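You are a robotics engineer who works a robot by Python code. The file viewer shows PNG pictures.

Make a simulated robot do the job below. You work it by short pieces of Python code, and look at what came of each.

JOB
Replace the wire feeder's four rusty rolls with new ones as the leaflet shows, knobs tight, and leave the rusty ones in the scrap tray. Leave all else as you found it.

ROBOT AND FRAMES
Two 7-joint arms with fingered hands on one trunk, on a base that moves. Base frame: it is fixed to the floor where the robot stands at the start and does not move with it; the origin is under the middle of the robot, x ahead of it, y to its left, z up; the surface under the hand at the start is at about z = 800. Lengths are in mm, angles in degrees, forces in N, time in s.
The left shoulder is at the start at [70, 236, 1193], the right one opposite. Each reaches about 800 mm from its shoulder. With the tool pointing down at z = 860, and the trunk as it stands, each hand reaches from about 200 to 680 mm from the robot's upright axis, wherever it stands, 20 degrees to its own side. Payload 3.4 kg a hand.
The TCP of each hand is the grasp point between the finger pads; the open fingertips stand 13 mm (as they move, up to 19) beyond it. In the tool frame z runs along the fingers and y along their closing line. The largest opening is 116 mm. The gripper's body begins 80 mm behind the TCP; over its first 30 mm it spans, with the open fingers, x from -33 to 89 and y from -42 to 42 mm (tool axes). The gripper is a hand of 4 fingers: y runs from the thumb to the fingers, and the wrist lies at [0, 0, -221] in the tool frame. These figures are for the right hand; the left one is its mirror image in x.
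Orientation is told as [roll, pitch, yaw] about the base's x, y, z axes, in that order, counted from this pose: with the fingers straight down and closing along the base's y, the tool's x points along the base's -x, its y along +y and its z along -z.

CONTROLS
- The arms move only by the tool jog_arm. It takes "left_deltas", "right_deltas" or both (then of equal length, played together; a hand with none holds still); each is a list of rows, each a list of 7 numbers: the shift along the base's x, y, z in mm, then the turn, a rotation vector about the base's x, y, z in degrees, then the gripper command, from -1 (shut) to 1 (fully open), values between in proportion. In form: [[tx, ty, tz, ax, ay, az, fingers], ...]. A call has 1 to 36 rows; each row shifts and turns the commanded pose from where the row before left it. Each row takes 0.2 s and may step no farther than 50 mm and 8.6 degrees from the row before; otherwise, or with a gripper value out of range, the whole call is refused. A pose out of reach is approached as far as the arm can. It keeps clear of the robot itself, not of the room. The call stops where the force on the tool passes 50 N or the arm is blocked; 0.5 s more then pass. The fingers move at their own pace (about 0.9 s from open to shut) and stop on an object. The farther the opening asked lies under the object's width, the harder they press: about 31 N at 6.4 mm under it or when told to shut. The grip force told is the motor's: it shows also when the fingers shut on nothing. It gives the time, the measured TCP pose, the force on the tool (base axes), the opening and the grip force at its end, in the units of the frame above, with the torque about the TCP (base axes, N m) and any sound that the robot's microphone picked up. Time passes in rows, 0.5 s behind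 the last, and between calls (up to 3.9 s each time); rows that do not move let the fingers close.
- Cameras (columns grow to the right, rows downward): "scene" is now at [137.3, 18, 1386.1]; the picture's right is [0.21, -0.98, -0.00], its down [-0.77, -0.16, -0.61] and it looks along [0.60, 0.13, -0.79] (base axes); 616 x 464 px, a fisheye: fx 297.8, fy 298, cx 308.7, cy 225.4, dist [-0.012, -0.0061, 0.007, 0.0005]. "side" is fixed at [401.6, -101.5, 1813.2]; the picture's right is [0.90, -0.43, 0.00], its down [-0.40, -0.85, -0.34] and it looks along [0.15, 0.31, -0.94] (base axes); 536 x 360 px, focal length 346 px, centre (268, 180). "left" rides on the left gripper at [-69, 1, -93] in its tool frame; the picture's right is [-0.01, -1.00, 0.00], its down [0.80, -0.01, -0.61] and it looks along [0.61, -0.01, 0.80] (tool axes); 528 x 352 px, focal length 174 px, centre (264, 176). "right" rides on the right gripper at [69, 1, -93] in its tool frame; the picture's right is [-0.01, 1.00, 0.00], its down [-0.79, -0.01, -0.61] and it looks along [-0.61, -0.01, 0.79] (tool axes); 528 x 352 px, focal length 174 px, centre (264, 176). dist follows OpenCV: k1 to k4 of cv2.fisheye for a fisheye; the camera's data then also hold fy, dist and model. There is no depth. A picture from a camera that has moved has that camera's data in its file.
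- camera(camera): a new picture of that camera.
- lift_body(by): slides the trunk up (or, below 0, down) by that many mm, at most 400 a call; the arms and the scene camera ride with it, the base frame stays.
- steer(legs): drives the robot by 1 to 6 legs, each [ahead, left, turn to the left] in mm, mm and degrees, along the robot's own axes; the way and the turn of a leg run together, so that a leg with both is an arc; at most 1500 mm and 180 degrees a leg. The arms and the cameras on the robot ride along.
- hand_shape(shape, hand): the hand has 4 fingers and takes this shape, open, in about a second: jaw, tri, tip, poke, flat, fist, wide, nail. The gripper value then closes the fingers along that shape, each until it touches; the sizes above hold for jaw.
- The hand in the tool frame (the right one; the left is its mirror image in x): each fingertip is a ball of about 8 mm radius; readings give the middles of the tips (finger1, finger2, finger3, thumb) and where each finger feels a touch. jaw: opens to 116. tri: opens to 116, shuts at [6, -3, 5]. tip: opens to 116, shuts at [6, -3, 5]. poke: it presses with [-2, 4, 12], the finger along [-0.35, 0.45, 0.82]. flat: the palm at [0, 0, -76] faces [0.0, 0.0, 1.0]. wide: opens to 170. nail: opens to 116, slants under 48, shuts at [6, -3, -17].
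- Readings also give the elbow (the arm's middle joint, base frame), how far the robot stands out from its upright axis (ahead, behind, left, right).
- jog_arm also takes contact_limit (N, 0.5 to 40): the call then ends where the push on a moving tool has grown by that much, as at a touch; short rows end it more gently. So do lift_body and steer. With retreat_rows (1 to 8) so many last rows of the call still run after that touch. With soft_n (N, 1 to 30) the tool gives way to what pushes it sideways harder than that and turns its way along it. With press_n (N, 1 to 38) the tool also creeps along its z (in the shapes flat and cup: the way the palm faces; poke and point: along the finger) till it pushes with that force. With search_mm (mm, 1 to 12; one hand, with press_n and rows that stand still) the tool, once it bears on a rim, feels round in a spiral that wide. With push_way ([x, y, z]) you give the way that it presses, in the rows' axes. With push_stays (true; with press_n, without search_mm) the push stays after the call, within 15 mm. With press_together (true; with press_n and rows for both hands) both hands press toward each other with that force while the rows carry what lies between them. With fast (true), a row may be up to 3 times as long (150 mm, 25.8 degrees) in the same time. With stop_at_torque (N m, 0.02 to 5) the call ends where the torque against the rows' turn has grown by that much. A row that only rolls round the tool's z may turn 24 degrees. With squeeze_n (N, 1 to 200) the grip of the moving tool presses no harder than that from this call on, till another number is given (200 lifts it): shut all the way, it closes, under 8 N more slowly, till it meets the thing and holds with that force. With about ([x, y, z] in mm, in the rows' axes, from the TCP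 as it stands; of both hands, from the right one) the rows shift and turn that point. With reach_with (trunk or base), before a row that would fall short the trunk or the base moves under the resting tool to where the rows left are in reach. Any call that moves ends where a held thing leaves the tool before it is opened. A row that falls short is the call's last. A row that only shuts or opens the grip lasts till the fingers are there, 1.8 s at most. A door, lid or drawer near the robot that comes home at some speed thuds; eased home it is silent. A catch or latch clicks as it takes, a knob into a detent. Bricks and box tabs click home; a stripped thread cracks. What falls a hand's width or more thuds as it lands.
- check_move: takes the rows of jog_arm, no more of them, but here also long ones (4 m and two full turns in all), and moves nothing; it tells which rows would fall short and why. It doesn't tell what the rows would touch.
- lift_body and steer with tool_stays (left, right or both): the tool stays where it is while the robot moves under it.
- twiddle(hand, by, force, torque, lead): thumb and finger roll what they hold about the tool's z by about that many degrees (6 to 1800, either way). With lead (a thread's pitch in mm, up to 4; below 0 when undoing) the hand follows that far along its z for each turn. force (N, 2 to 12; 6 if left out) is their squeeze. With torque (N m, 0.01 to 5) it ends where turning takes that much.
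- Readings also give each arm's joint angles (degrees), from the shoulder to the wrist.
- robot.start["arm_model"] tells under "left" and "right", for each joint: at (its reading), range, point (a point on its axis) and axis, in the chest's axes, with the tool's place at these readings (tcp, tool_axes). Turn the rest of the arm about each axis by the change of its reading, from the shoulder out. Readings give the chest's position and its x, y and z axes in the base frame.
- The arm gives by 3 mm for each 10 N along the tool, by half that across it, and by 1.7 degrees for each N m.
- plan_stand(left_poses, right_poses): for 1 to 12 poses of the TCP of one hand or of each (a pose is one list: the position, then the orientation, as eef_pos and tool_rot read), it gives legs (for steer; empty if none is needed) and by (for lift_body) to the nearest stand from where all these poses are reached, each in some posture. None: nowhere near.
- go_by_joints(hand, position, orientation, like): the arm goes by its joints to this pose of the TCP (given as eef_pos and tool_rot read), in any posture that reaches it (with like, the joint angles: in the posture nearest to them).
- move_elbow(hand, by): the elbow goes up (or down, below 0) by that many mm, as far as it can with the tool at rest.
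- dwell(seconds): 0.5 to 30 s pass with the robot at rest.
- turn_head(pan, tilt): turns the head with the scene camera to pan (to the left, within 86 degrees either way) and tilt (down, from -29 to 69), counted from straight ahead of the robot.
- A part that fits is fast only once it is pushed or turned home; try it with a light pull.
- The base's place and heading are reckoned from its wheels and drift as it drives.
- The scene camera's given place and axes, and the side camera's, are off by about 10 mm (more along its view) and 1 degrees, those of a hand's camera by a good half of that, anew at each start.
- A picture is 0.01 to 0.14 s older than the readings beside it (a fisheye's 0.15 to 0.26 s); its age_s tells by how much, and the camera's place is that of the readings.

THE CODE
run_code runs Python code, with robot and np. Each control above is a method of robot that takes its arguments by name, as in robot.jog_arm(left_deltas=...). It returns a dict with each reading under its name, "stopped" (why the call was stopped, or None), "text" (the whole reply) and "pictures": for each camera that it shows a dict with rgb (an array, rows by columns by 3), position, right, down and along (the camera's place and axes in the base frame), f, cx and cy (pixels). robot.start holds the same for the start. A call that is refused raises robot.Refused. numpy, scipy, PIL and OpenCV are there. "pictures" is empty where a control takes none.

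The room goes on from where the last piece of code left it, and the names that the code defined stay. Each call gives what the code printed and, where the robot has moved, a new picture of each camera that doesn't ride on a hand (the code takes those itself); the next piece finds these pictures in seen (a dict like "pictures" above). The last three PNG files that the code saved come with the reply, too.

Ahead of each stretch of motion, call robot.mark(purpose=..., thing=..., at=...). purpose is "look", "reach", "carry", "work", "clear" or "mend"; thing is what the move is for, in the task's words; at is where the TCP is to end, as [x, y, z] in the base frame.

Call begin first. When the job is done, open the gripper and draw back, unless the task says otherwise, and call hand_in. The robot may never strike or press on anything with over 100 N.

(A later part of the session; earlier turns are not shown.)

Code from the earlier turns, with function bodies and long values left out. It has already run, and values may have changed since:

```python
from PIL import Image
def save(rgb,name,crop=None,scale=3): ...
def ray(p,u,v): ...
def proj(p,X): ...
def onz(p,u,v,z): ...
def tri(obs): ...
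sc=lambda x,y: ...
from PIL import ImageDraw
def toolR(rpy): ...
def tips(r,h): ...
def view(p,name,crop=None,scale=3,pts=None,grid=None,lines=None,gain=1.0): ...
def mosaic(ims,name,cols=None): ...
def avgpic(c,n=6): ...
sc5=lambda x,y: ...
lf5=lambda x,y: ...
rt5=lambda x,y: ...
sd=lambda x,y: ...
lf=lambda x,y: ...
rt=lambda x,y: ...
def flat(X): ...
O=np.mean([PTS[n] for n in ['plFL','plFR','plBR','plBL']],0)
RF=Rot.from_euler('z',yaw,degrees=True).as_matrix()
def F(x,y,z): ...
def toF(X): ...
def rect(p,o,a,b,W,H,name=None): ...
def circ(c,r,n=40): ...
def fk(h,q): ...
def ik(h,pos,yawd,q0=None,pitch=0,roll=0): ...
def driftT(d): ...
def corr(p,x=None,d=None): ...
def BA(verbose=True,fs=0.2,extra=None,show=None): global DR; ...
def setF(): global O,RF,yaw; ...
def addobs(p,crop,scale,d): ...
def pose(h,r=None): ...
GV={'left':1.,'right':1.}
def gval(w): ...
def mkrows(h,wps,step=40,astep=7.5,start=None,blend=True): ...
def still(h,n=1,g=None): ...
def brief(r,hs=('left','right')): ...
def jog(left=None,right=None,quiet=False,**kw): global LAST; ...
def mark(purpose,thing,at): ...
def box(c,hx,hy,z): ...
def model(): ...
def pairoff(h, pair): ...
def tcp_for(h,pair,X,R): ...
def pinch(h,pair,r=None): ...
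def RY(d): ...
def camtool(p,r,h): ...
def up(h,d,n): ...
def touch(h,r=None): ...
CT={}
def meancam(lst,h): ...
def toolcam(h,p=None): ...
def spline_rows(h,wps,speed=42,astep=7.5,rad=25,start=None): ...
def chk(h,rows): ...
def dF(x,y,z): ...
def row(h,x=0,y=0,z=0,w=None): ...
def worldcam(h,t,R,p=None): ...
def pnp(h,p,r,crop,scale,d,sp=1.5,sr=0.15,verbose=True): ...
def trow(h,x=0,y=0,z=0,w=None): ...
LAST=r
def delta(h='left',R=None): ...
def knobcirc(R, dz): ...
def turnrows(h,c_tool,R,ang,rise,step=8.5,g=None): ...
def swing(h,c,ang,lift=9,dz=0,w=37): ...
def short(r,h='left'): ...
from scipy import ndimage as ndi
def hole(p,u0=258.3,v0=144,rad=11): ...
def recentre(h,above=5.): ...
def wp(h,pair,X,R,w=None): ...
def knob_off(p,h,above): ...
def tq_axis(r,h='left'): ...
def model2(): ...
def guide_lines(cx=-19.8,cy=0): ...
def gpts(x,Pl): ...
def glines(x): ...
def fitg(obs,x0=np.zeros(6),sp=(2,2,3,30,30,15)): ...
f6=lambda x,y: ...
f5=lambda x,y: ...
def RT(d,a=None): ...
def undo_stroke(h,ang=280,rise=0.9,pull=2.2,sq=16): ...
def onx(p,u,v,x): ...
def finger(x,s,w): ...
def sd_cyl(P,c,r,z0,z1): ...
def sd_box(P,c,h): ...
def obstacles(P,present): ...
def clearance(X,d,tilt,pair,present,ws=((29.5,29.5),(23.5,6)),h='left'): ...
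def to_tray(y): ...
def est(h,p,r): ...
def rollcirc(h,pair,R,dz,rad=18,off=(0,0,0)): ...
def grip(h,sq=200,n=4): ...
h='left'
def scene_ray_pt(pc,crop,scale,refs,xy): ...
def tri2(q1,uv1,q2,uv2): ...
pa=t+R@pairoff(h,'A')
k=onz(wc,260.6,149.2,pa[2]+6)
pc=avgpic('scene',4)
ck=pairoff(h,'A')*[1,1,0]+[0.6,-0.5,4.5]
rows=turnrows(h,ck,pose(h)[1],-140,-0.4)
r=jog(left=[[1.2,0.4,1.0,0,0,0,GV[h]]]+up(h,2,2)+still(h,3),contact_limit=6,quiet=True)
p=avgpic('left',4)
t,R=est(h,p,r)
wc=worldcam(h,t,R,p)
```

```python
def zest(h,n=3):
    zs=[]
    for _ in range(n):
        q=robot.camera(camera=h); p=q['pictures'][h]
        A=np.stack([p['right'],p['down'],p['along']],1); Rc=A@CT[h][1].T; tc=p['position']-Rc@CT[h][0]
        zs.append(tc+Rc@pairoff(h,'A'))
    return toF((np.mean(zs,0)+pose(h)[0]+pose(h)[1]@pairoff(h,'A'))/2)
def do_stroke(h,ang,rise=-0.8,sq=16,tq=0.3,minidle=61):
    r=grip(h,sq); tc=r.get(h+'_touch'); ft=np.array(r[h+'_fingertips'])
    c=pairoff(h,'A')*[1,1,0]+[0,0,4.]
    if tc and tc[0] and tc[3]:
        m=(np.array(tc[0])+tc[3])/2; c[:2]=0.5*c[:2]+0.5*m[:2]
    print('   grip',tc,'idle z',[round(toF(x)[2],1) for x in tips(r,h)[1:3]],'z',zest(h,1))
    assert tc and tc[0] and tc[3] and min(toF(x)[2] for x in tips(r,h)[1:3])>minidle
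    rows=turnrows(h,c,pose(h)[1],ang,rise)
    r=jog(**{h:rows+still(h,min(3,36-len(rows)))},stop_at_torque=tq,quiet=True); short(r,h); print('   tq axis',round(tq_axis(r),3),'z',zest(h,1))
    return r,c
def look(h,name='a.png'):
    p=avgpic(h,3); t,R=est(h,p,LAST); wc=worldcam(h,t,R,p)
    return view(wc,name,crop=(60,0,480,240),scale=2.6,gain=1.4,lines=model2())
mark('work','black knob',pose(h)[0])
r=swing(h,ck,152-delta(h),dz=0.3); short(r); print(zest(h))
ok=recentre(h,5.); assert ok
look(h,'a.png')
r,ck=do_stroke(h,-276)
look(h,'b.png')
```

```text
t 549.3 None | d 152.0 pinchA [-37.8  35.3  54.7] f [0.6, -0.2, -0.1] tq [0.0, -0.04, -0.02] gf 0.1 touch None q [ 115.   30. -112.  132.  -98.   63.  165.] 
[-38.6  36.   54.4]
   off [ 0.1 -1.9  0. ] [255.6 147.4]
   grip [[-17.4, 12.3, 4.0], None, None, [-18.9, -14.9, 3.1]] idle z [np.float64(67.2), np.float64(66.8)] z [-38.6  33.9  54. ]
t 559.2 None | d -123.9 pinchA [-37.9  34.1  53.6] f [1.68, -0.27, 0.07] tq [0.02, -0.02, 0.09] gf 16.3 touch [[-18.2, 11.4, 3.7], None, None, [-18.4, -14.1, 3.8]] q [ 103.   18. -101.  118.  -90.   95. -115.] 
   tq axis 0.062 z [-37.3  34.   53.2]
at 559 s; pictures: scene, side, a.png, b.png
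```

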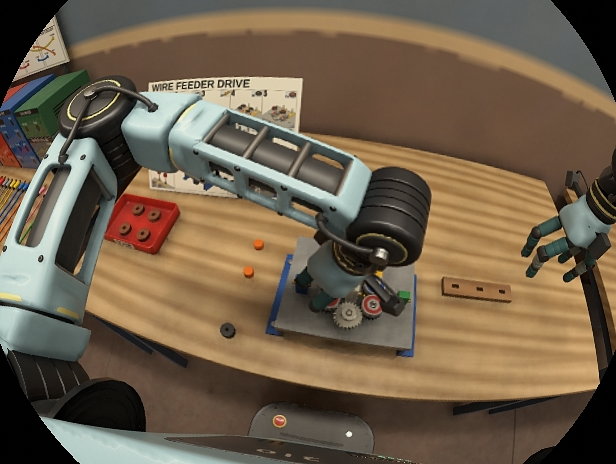

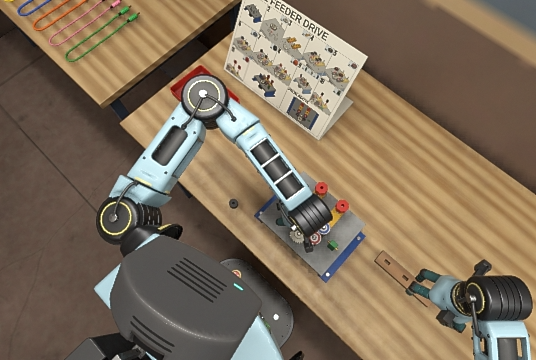

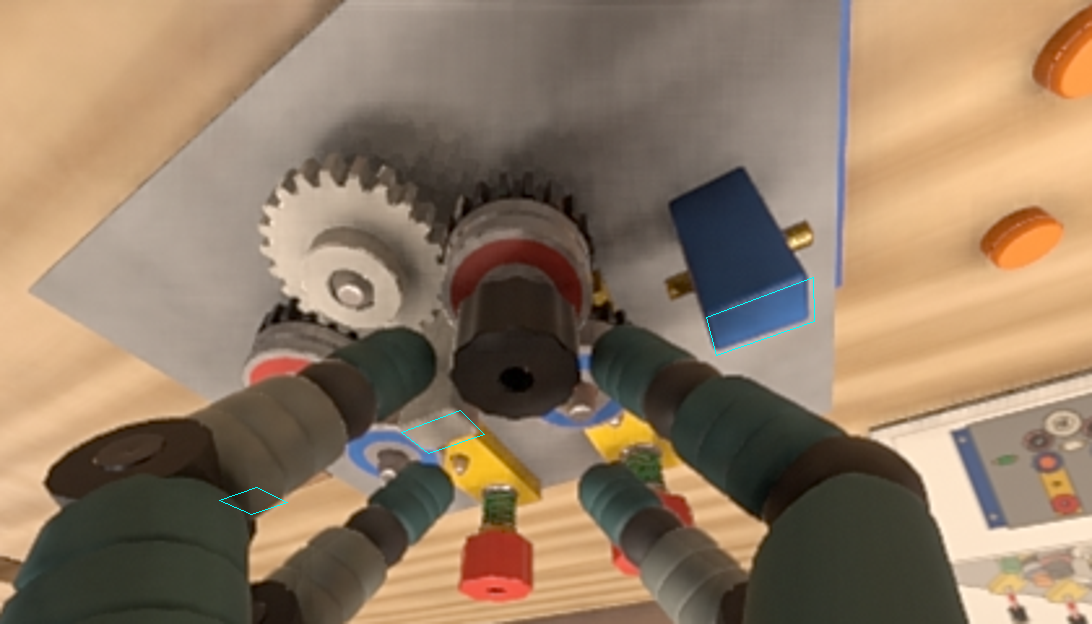

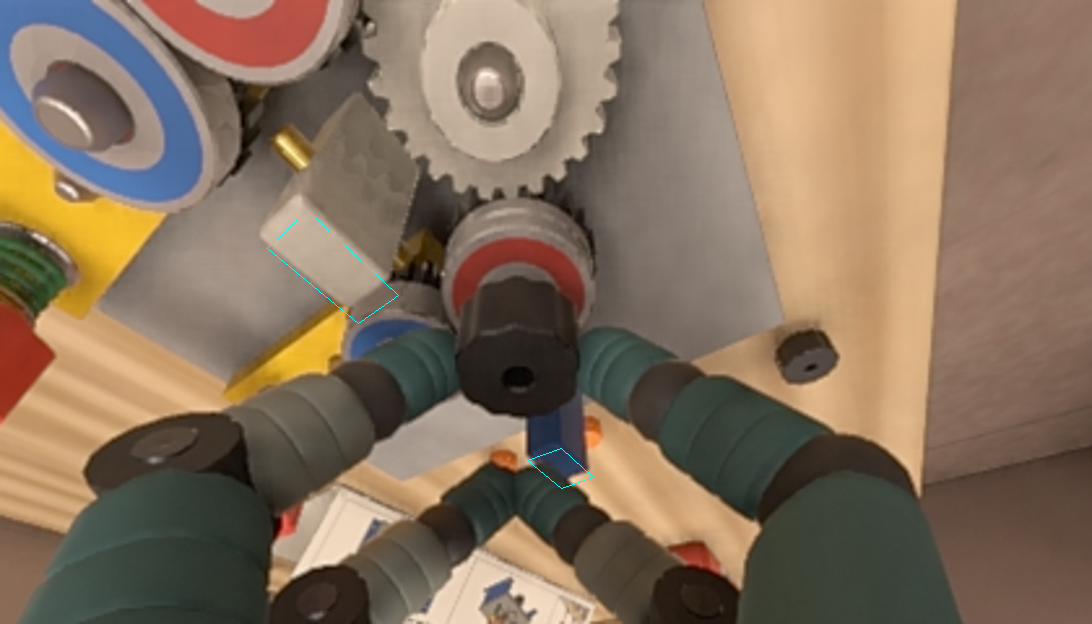

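```python
ims=[]
for dz in (0.3,0.6):
    r=swing(h,ck,152-delta(h),dz=dz); short(r); print(zest(h))
    ok=recentre(h,4.5); assert ok
    r,ck=do_stroke(h,-276)
    ims.append(look(h,None))
    if r['stopped']: break
mosaic(ims,'a.png',1)
```

```text
t 565.0 None | d 151.7 pinchA [-38.3  33.9  55.8] f [0.2, 0.6, 0.0] tq [0.0, -0.01, -0.03] gf 0.1 touch None q [ 119.   28. -115.  131.  -96.   60.  166.] 
[-38.3  33.9  55.4]
   off [-0.8  0.7  0. ] [258.9 144.1]
   grip [[-17.5, 13.3, 5.4], None, None, [-17.8, -13.6, 4.6]] idle z [np.float64(69.2), np.float64(69.1)] z [-38.6  34.4  55.3]
t 574.6 None | d -124.3 pinchA [-38.9  33.2  56. ] f [-0.78, 1.16, 0.2] tq [0.07, -0.02, 0.01] gf 16.3 touch [[-19.4, 14.3, 4.3], None, None, [-19.5, -13.5, 4.1]] q [ 103.   18. -101.  118.  -90.   94. -115.] 
   tq axis 0.027 z [-39.3  33.7  54.3]
t 580.5 None | d 152.3 pinchA [-39.5  33.3  57.6] f [0.6, 0.1, 0.7] tq [0.03, -0.03, 0.03] gf 0.0 touch None q [ 122.   27. -117.  131.  -94.   58.  166.] 
[-39.4  33.3  56.9]
   off [-2.2  1.8  0. ] [259.4 141.8]
   grip [[-17.7, 13.3, 4.5], None, None, [-19.2, -13.9, 3.4]] idle z [np.float64(67.4), np.float64(67.2)] z [-40.1  35.4  54.8]
t 590.3 None | d -123.6 pinchA [-41.2  35.9  56.2] f [3.58, -4.62, -0.05] tq [-0.02, -0.08, 0.12] gf 16.2 touch [[-17.7, 14.0, 5.0], None, None, [-17.8, -13.4, 4.0]] q [ 103.   18. -102.  118.  -90.   94. -114.] 
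   tq axis 0.044 z [-41.1  35.3  55.5]
at 590 s; pictures: scene, side, a.png
```

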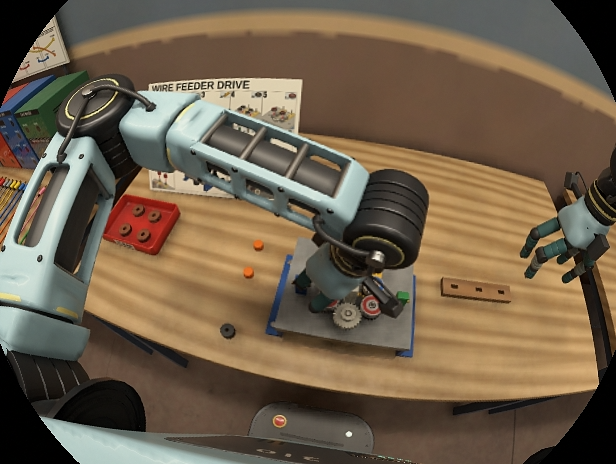

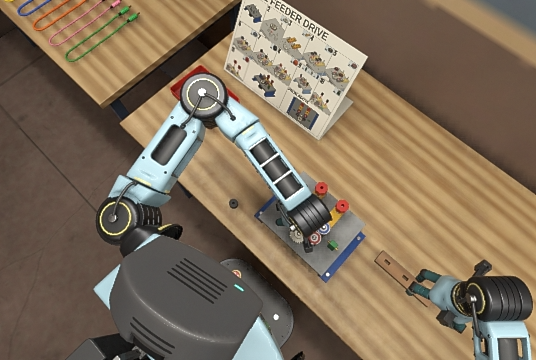

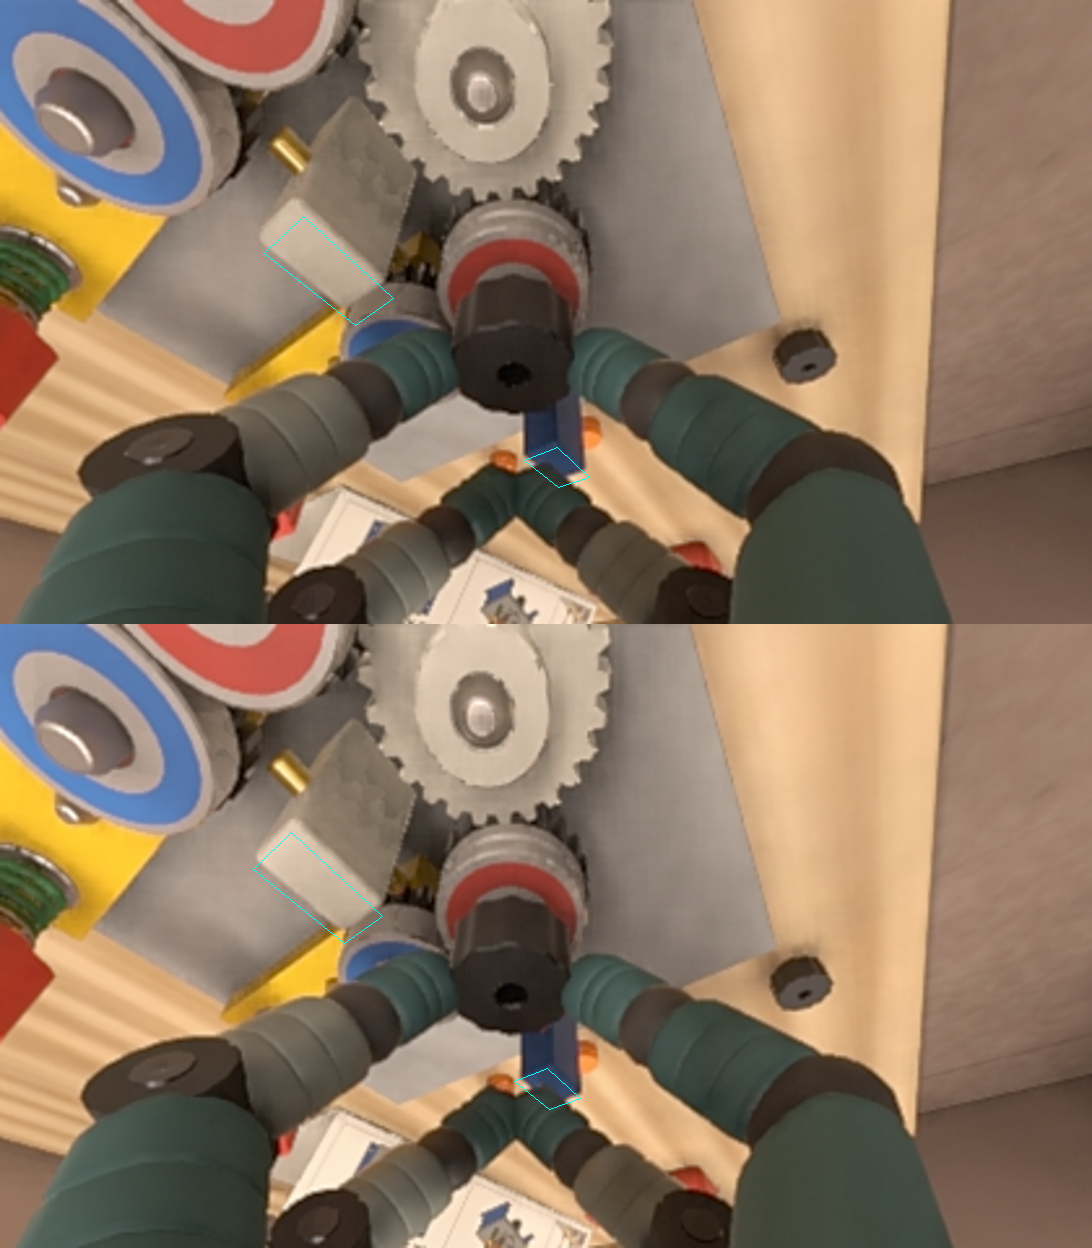

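```python
def swing2(h,c,ang,goal,lift=9,w=37):
    """let go, rise, turn back about the knob's axis, sink to the goal (F) of the pinch"""
    r=jog(**{h:[row(h,w=w)]},quiet=True)
    e=np.array(goal)-zest(h,2); e[2]-=0.8; d=RF@e
    R=pose(h)[1]; rows=turnrows(h,c,R,ang,0,step=18)
    rows=[[0,0,float(lift*0.7),0,0,0,GV[h]]]+rows; rows[1][2]+=lift*0.3
    rows[3][0]+=float(d[0]); rows[3][1]+=float(d[1]); dz=d[2]
    rows+=[[0,0,0,0,0,0,GV[h]],[0,0,float((dz-lift)*.6),0,0,0,GV[h]],[0,0,float((dz-lift)*.4),0,0,0,gval(33)]]
    return jog(**{h:rows},fast=True,quiet=True)
r=swing2(h,pairoff(h,'A')*[1,1,0]+[0,0,4.5],152-delta(h),(-38.7,34.8,53.2)); short(r); z=zest(h); print(z)
ok=recentre(h,57.2-z[2]); assert ok
r,ck=do_stroke(h,-276)
look(h,'a.png')
```

```text
t 596.7 None | d 151.9 pinchA [-41.7  35.3  53.8] f [0.0, -0.2, 0.2] tq [0.0, -0.01, 0.01] gf 0.1 touch None q [ 123.   27. -118.  132.  -95.   57.  167.] 
[-41.3  34.9  53. ]
   off [ 1.8 -1.2  0. ] [258.1 147.9]
   grip [[-18.0, 13.6, 5.3], None, None, [-19.0, -14.1, 4.1]] idle z [np.float64(65.9), np.float64(66.1)] z [-39.2  34.6  54.1]
t 606.9 None | d -123.8 pinchA [-38.7  34.9  53.5] f [0.6, -0.44, 0.78] tq [0.02, 0.0, 0.03] gf 16.1 touch [[-19.0, 13.2, 3.8], None, None, [-18.7, -14.4, 4.1]] q [ 103.   17. -102.  118.  -90.   93. -115.] 
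   tq axis 0.019 z [-37.8  34.1  52.8]
at 607 s; pictures: scene, side, a.png
```

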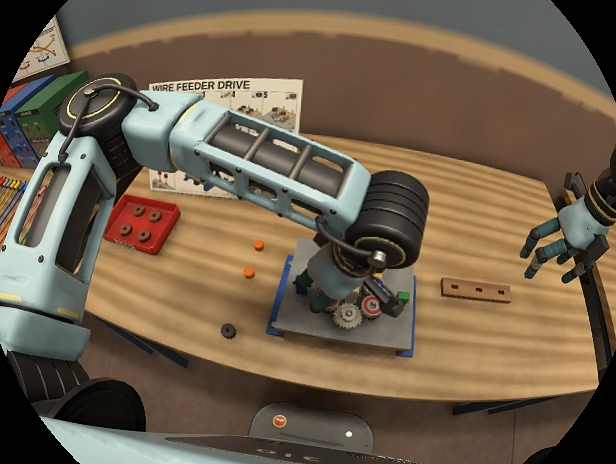

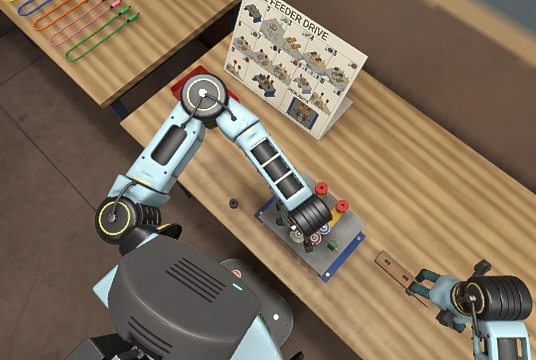

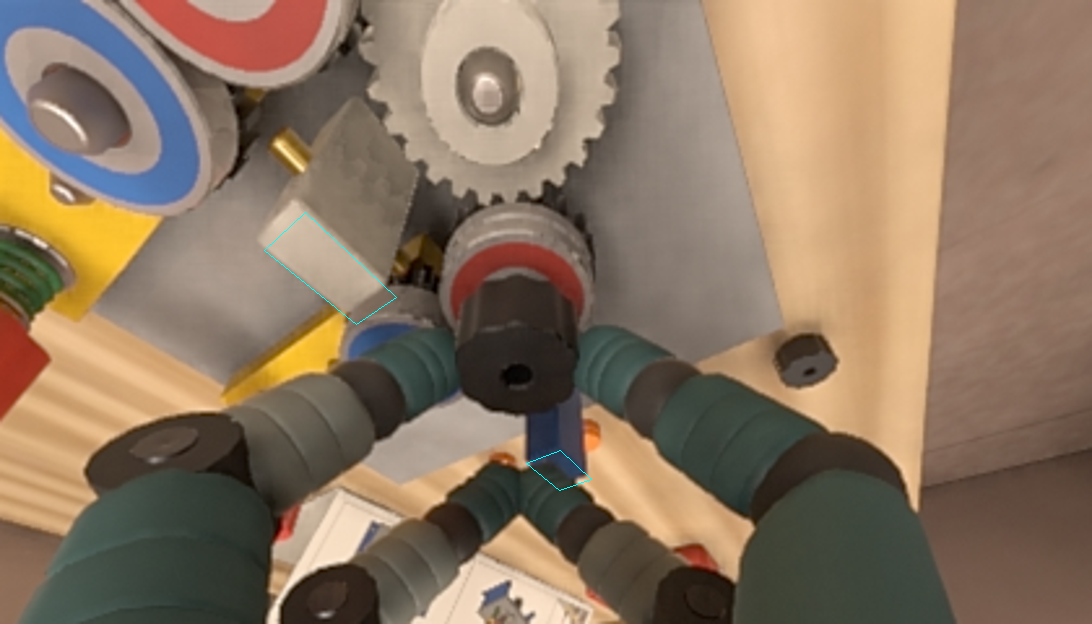

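```python
r=swing2(h,pairoff(h,'A')*[1,1,0]+[0,0,4.5],148-delta(h),(-38.2,34.6,53.0)); short(r); z=zest(h); print(z)
ok=recentre(h,56.6-z[2]); assert ok
r,ck=do_stroke(h,-272,rise=-0.6)
print(r['text'].split('\n')[-1])
look(h,'a.png')
```

```text
t 612.7 None | d 148.1 pinchA [-36.3  33.   52.6] f [0.0, -0.4, 0.3] tq [0.04, 0.01, -0.02] gf 0.0 touch None q [ 125.   26. -121.  131.  -93.   53.  162.] 
[-36.7  33.6  51.5]
   off [-2.9  0.5  0. ] [256.3 142.6]
   grip [[-17.9, 14.4, 4.3], None, None, [-18.8, -12.8, 5.4]] idle z [np.float64(65.1), np.float64(64.6)] z [-38.4  34.7  52.6]
t 620.8 stopped in row 24 (left hand): the torque grew by the amount asked; the commanded pose is now the measured one | d -48.2 pinchA [-40.3  33.8  51. ] f [-0.9, 0.9, 0.5] tq [0.03, -0.03, 0.25] gf 16.1 touch [[-18.9, 14.7, 4.7], None, None, [-19.0, -13.1, 4.8]] q [ 102.   18. -103.  106.  -70.   92.  -52.] 
   tq axis 0.244 z [-40.5  34.3  51.2]
stopped in row 24 (left hand): the torque grew by the amount asked; the commanded pose is now the measured one
at 621 s; pictures: scene, side, a.png
```

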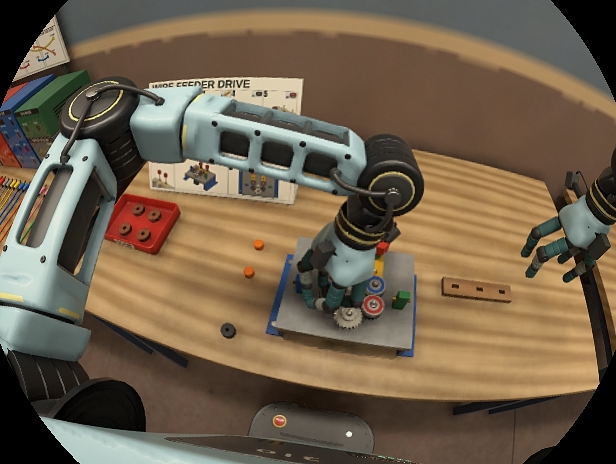

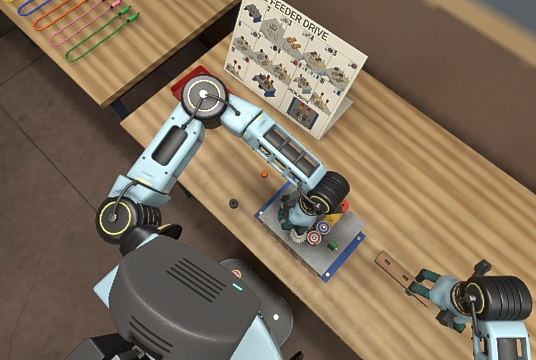

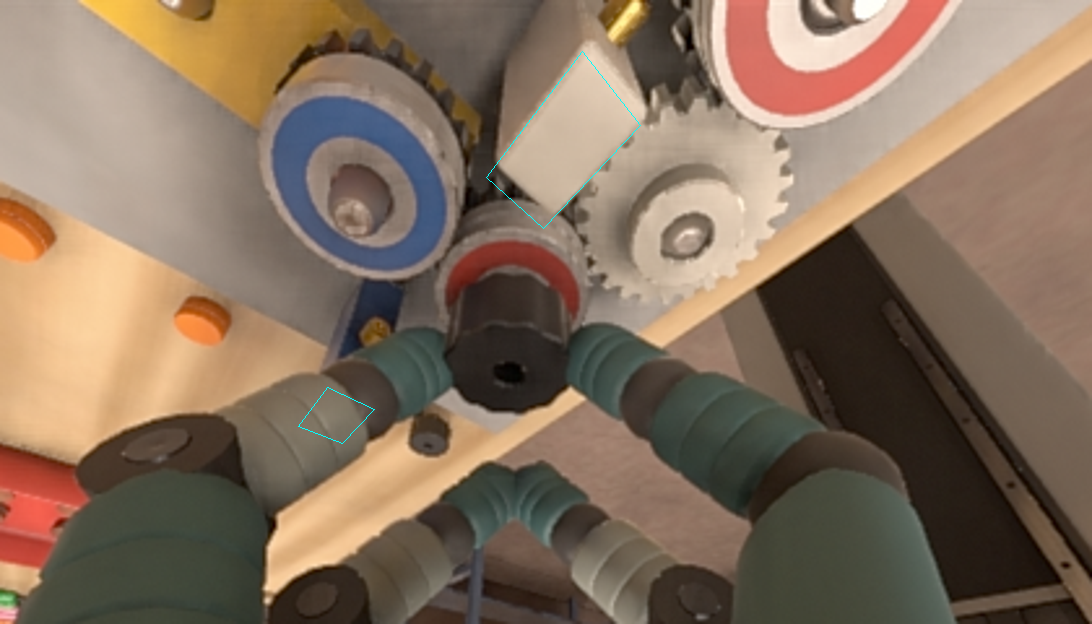

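```python
def topview(h,p,r,c=(-38.4,35.9),z=56.3,half=22,px=14,gain=2.2):
    t,R=est(h,p,r); wc=worldcam(h,t,R,p)
    u,v=hole(p,*proj(wc,t+R@pairoff(h,'A')+[0,0,4.5])); k=onz(wc,u,v,O[2]+z)
    n=2*half*px; gx,gy=np.meshgrid(np.linspace(half,-half,n),np.linspace(half,-half,n),indexing='ij')
    P=k+gx[...,None]*RF[:,0]+gy[...,None]*RF[:,1]
    uv=proj(wc,P.reshape(-1,3)).reshape(n,n,2)-0.5
    a=np.asarray(p['rgb'],float); a=255*(a/255)**(1/gain)
    out=np.stack([ndi.map_coordinates(a[...,i],[uv[...,1],uv[...,0]],order=3) for i in range(3)],-1)
    im=Image.fromarray(np.clip(out,0,255).astype(np.uint8)); d=ImageDraw.Draw(im)
    for an in range(0,360,15):
        s,cc=np.sin(np.radians(an)),np.cos(np.radians(an)); d.line([n/2+s*15*px,n/2+cc*15*px,n/2+s*16.5*px,n/2+cc*16.5*px],fill=(0,255,255))
    return im
p0=avgpic(h,6); i0=topview(h,p0,LAST,px=12)
rows=turnrows(h,ck,pose(h)[1],-24,0,step=2.0)
r=jog(left=rows+still(h,3),stop_at_torque=0.25,quiet=True); short(r); print(tq_axis(r), r['left_fingertips'])
p1=avgpic(h,6); i1=topview(h,p1,LAST,px=12)
mosaic([i0,i1],'a.png',2)
```

```text
t 624.5 None | d -71.8 pinchA [-39.6  35.3  52.3] f [-0.08, 3.45, 0.68] tq [0.02, 0.04, 0.27] gf 15.7 touch [[-19.7, 14.1, 4.3], None, None, [-17.3, -13.6, 3.7]] q [ 102.   16. -102.  108.  -76.   95.  -72.] 
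0.23522431602969418 [[-18.5, 18.4, 4.3], [18.8, 5.6, 3.9], [18.6, -5.0, 4.1], [-19.5, -17.6, 4.4]]
at 624 s; pictures: scene, side, a.png
```

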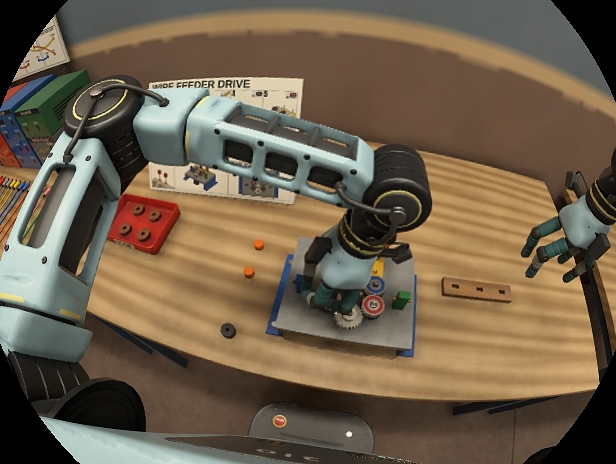

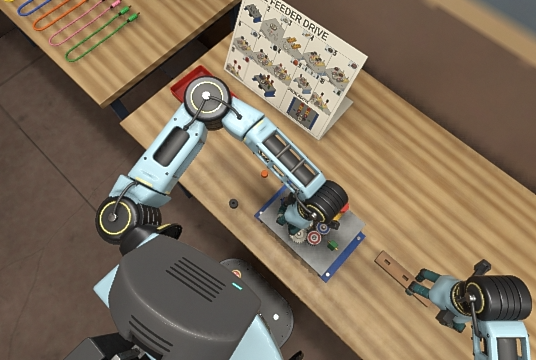

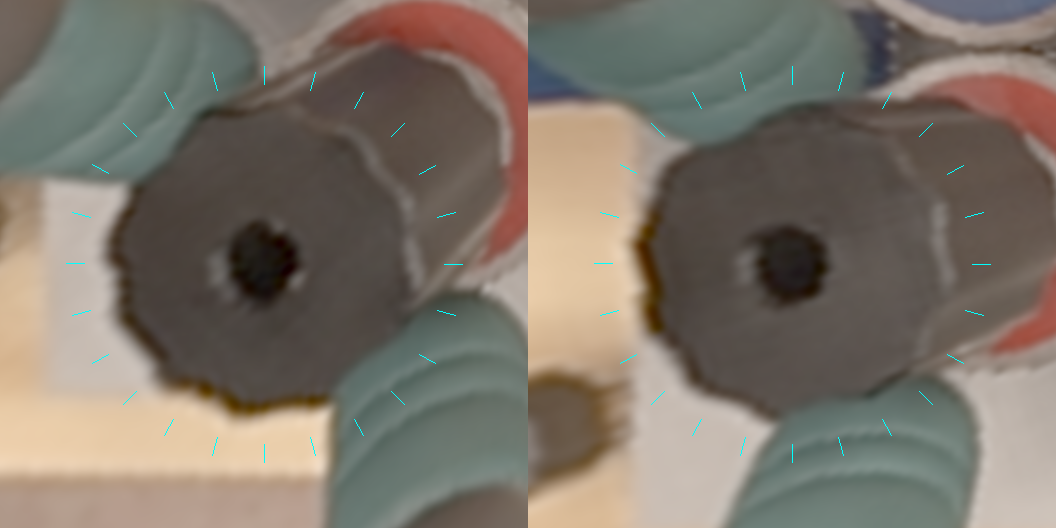

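```python
r=grip(h,200,2); short(r); print(tq_axis(r), r['left_fingertips'])
rows=turnrows(h,ck,pose(h)[1],-20,0,step=2.0)
r=jog(left=rows+still(h,3),stop_at_torque=0.35,quiet=True); short(r); print(tq_axis(r), r['left_fingertips'])
p2=avgpic(h,6); i2=topview(h,p2,LAST,px=12)
mosaic([i1,i2],'a.png',2); look(h,'b.png')
```

```text
t 625.5 None | d -71.7 pinchA [-39.4  35.3  52.6] f [-0.33, 3.04, 0.87] tq [0.05, 0.0, 0.27] gf 31.5 touch [[-19.2, 14.2, 4.0], None, None, [-17.9, -12.5, 4.3]] q [ 102.   16. -102.  108.  -75.   95.  -72.] 
0.24275440162097386 [[-18.5, 18.4, 4.3], [19.3, 4.3, 3.9], [19.6, -3.2, 4.4], [-19.6, -17.2, 3.9]]
t 629.2 None | d -91.5 pinchA [-39.1  39.   54.1] f [-4.19, 12.54, 0.18] tq [0.12, 0.05, 0.49] gf 31.0 touch [[-19.9, 13.9, 2.9], None, None, [-18.7, -12.6, 3.0]] q [ 103.   16. -102.  112.  -81.   96.  -88.] 
0.48887716944004567 [[-19.0, 18.6, 4.2], [19.3, 4.3, 3.9], [19.6, -3.2, 4.4], [-18.7, -17.3, 2.8]]
at 629 s; pictures: scene, side, a.png, b.png
```

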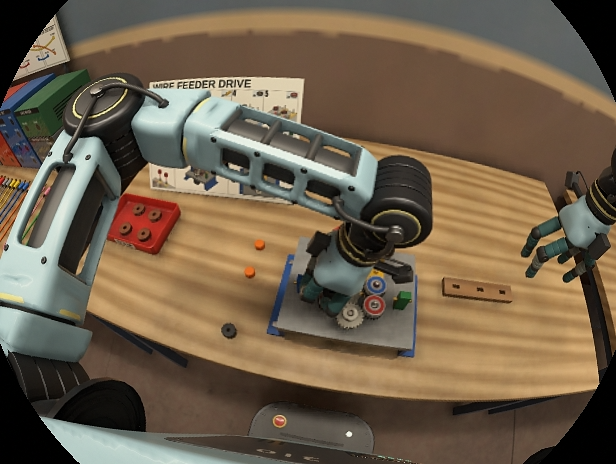

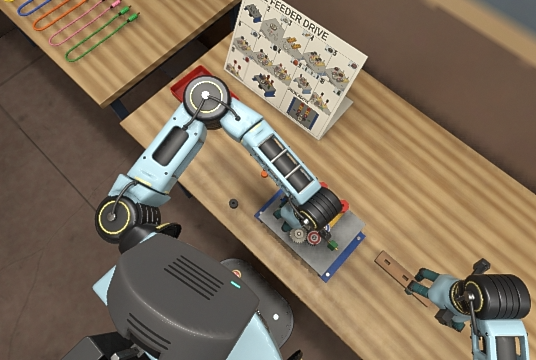

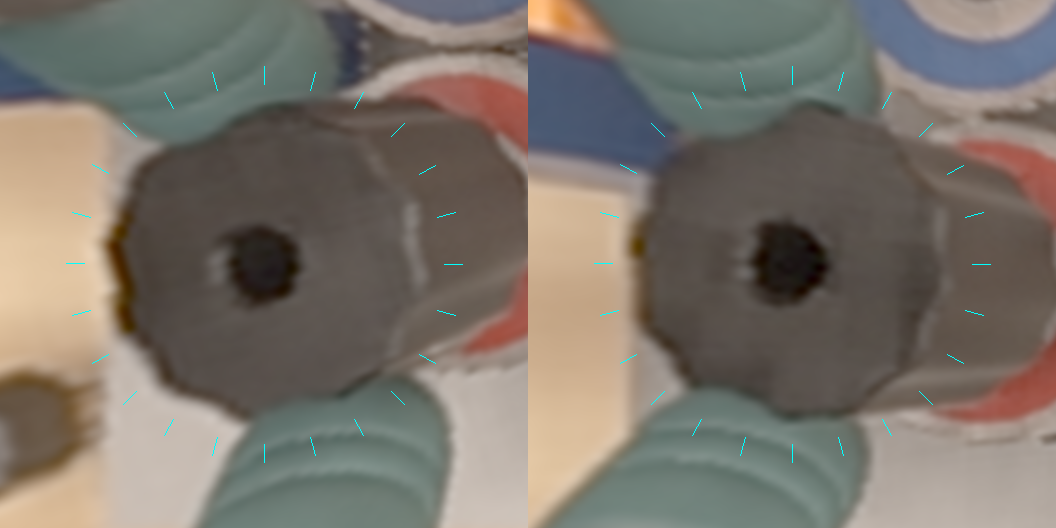

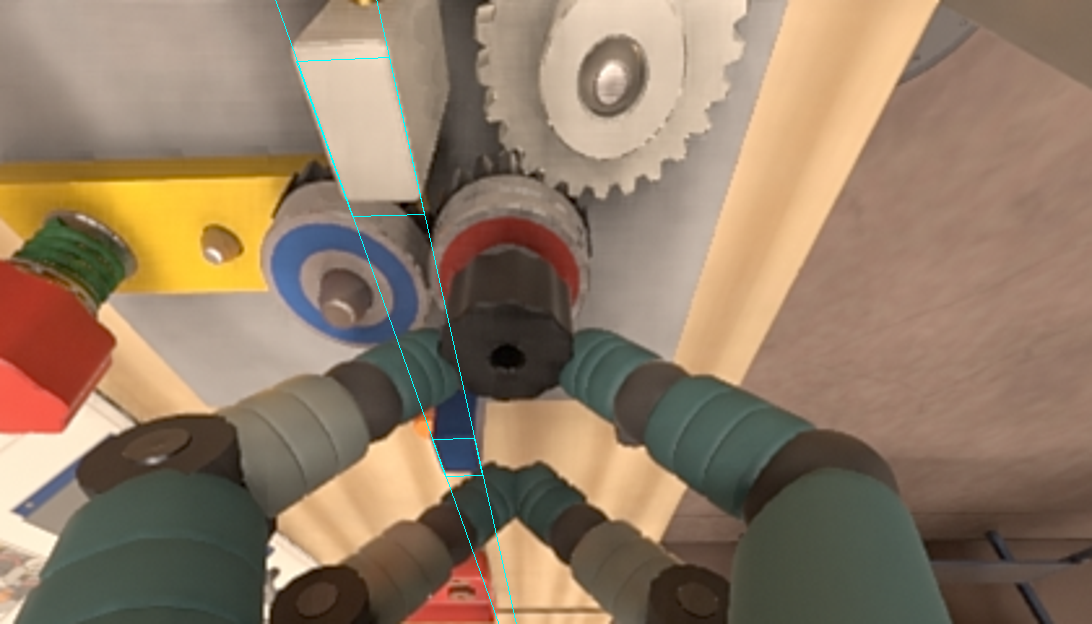

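```python
mark('clear','black knob',pose(h)[0]+[0,0,35])
r=jog(left=[row(h,w=37)],squeeze_n=16,quiet=True); short(r)
r=jog(left=up(h,12,2),quiet=True); short(r)
if r['stopped']: 
    r=jog(left=up(h,12,2),quiet=True); short(r)
assert r['stopped'] is None and not r.get('left_touch')
pa=pinch(h,'A'); tgK=F(-108.5,204.5,-54); RK=RT(20)
wps=[wp(h,'A',pa*[1,1,0]+[0,0,O[2]+90],RT(-80),37),wp(h,'A',F(-100,190,88),RT(-5),37),wp(h,'A',tgK+[0,0,60],RK,37),wp(h,'A',tgK+[0,0,28],RK,37)]
rows=spline_rows(h,wps,rad=20)
assert chk(h,rows)
mark('reach','black knob',tcp_for(h,'A',tgK,RK))
r=jog(left=rows+up(h,-6,2),quiet=True); short(r)
p=avgpic('left',4); t,R=est(h,p,r); wc=worldcam(h,t,R,p)
view(wc,'a.png',crop=(160,40,360,220),scale=5,lines=[circ(F(-108.5,204.5,-48.7),13)],grid=20,gain=1.4)
pc=avgpic('scene',4); view(pc,'b.png',crop=(270,215,430,355),scale=6)
```

```text
t 631.5 None | d -91.0 pinchA [-39.1  39.4  51.8] f [0.2, 2.82, 0.09] tq [-0.02, 0.02, 0.0] gf 0.0 touch None q [ 103.   16. -103.  112.  -81.   96.  -87.] 
t 632.4 None | d -92.3 pinchA [-41.9  34.4  63.5] f [-0.1, 0.2, 0.7] tq [-0.03, -0.01, 0.01] gf 0.1 touch None q [ 105.   16. -100.  112.  -78.   98.  -88.] 
17 rows: every row is in reach
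t 636.7 None | d 19.8 pinchA [-106.   207.8  -31.8] f [0.2, 0.0, 0.4] tq [-0.01, -0.02, -0.01] gf 0.1 touch None q [  98.   70. -117.  136.  -84.   76.   -7.]
at 637 s; pictures: scene, side, a.png, b.png
```

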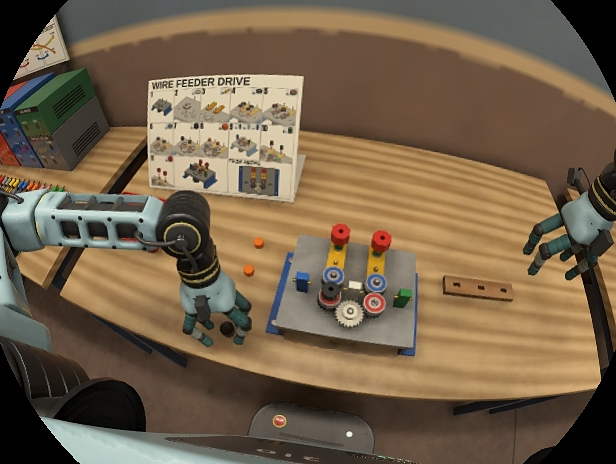

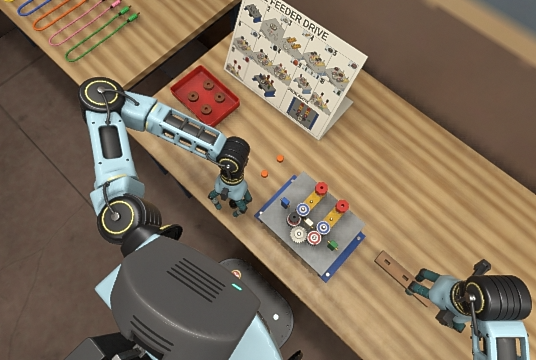

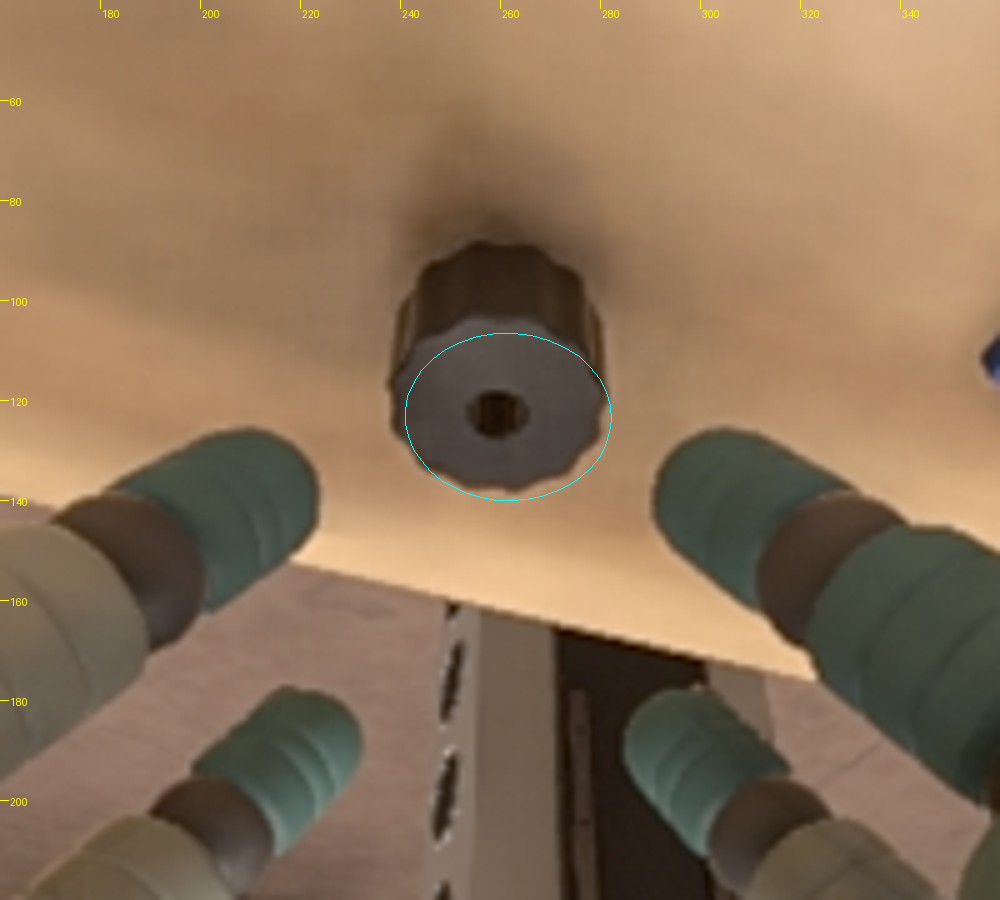

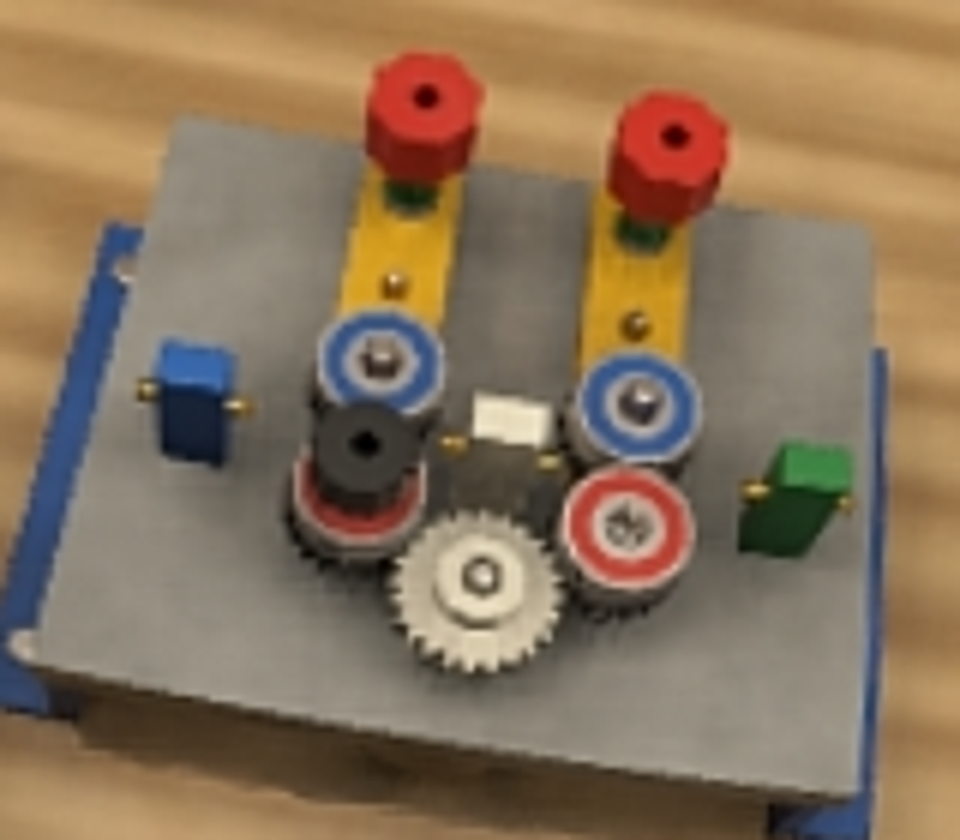

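```python
def clear_all(X,d,tilt,pair,present,wa,wi,h='left'):
    R=toolR([0,tilt,d]); po=pairoff(h,pair)
    pr=sum([finger(po[0],s,wa) for s in(1,-1)]+[finger(-po[0],s,wi) for s in(1,-1)],[])
    P=np.array(X)+(np.array([p for p,_ in pr])-po)@R.T; rr=np.array([r for _,r in pr])
    return {k:round(float((v-rr).min()),1) for k,v in obstacles(P,present).items()}
pres=['dL','dR','pL','pR','kL']
for d in range(-170,141,15):
    a=clear_all((-38.4,-35.8,52.5),d,18,'A',pres,19,5); b=clear_all((-38.4,-35.8,52.5),d,18,'A',pres,26.5,26.5); c=clear_all((-38.4,-35.8,61.5),d,18,'A',pres,26.5,26.5)
    f=lambda a:sorted(a.items(),key=lambda x:x[1])[:2]
    print(d,'shut',f(a),'open',f(b),'lifted',f(c)[0],'kL',a['kL'],b['kL'])
```

```text
-170 shut [('studR', 9.4), ('white', 10.2)] open [('green', 6.3), ('white', 9.9)] lifted ('green', 11.5) kL 20.9 16.7
-155 shut [('studR', 9.4), ('green', 9.7)] open [('green', 4.8), ('white', 8.6)] lifted ('green', 11.1) kL 27.4 16.4
-140 shut [('white', 8.6), ('studR', 9.4)] open [('green', 7.7), ('white', 8.7)] lifted ('green', 13.7) kL 24.3 10.5
-125 shut [('white', 8.6), ('studR', 9.4)] open [('kL', 7.7), ('pR', 11.1)] lifted ('kL', 14.0) kL 20.4 7.7
-110 shut [('white', 8.6), ('studR', 9.5)] open [('axleR', 7.2), ('pR', 10.7)] lifted ('axleR', 14.6) kL 16.7 11.5
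-95 shut [('white', 9.2), ('axleR', 9.5)] open [('axleR', 4.6), ('white', 9.4)] lifted ('axleR', 12.9) kL 15.2 20.3
-80 shut [('studR', 9.5), ('axleR', 9.7)] open [('axleR', 5.1), ('white', 8.6)] lifted ('axleR', 13.2) kL 15.2 17.0
-65 shut [('studR', 9.4), ('white', 10.5)] open [('white', 7.5), ('axleR', 8.5)] lifted ('white', 12.2) kL 18.0 9.6
-50 shut [('white', 6.5), ('studR', 9.4)] open [('white', 2.1), ('kL', 8.0)] lifted ('white', 8.4) kL 21.7 8.0
-35 shut [('white', 3.5), ('studR', 9.4)] open [('white', -1.7), ('kL', 12.2)] lifted ('white', 6.4) kL 25.8 12.2
-20 shut [('white', 2.4), ('studR', 9.4)] open [('white', -2.1), ('dR', 12.5)] lifted ('white', 6.2) kL 25.0 18.9
-5 shut [('white', 4.9), ('studR', 9.4)] open [('white', 3.2), ('green', 9.7)] lifted ('white', 9.1) kL 19.3 15.0
10 shut [('studR', 9.4), ('white', 9.5)] open [('green', 5.2), ('white', 9.7)] lifted ('green', 11.4) kL 17.0 13.0
25 shut [('studR', 9.4), ('dR', 10.7)] open [('green', 5.7), ('dR', 12.5)] lifted ('green', 11.2) kL 18.8 16.0
40 shut [('studR', 9.4), ('dR', 10.7)] open [('green', 9.4), ('dR', 12.5)] lifted ('green', 13.9) kL 24.0 23.2
55 shut [('studR', 9.4), ('dR', 10.7)] open [('pR', 11.0), ('axleR', 12.0)] lifted ('axleR', 18.0) kL 32.8 32.8
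70 shut [('studR', 9.5), ('dR', 10.7)] open [('axleR', 7.1), ('green', 8.6)] lifted ('axleR', 14.5) kL 41.8 42.9
85 shut [('axleR', 9.4), ('studR', 9.5)] open [('axleR', 4.6), ('green', 8.6)] lifted ('axleR', 12.9) kL 49.7 51.9
100 shut [('green', 8.8), ('studR', 9.5)] open [('axleR', 5.2), ('pR', 10.7)] lifted ('axleR', 13.3) kL 47.3 49.1
115 shut [('green', 8.9), ('white', 9.1)] open [('white', 6.6), ('axleR', 8.7)] lifted ('white', 12.0) kL 38.9 39.6
130 shut [('white', 5.2), ('studR', 9.4)] open [('white', 1.9), ('green', 11.2)] lifted ('white', 8.3) kL 29.6 29.5
at 637 s; pictures: none, as the robot has not moved
```

```python
c=onz(wc,259.4,122.8,O[2]-48.7); pa=t+R@pairoff(h,'A'); print(toF(c),toF(pa))
d=c+[0,0,-5.2]-pa
GV[h]=gval(34)
rows=[[float(d[0]),float(d[1]),-6.,0,0,0,GV[h]]]+up(h,d[2]+6,3)
r=jog(left=rows,contact_limit=3,quiet=True); short(r)
p=avgpic('left',3); t,R=est(h,p,r); z=zest(h); print(z)
off,uv=knob_off(p,h,-48.5-z[2]); print(off@RF,uv)
view(toolcam(h,p),'a.png',crop=(200,90,320,190),scale=8,lines=[knobcirc(R,-48.5-z[2])],grid=20,gain=1.6)
```

```text
[-107.4  206.4  -48.7] [-105.7  207.2  -31.8]
t 638.5 None | d 19.8 pinchA [-108.8  205.   -53.4] f [0.1, 0.0, -1.3] tq [0.01, 0.01, 0.02] gf 0.0 touch None q [  95.   68. -119.  135.  -88.   73.   -6.] 
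[-109.   205.   -53.3]
[1.3 0.7 0. ] (np.float64(258.0300362493162), np.float64(143.93651268407422))
at 639 s; pictures: scene, side, a.png
```

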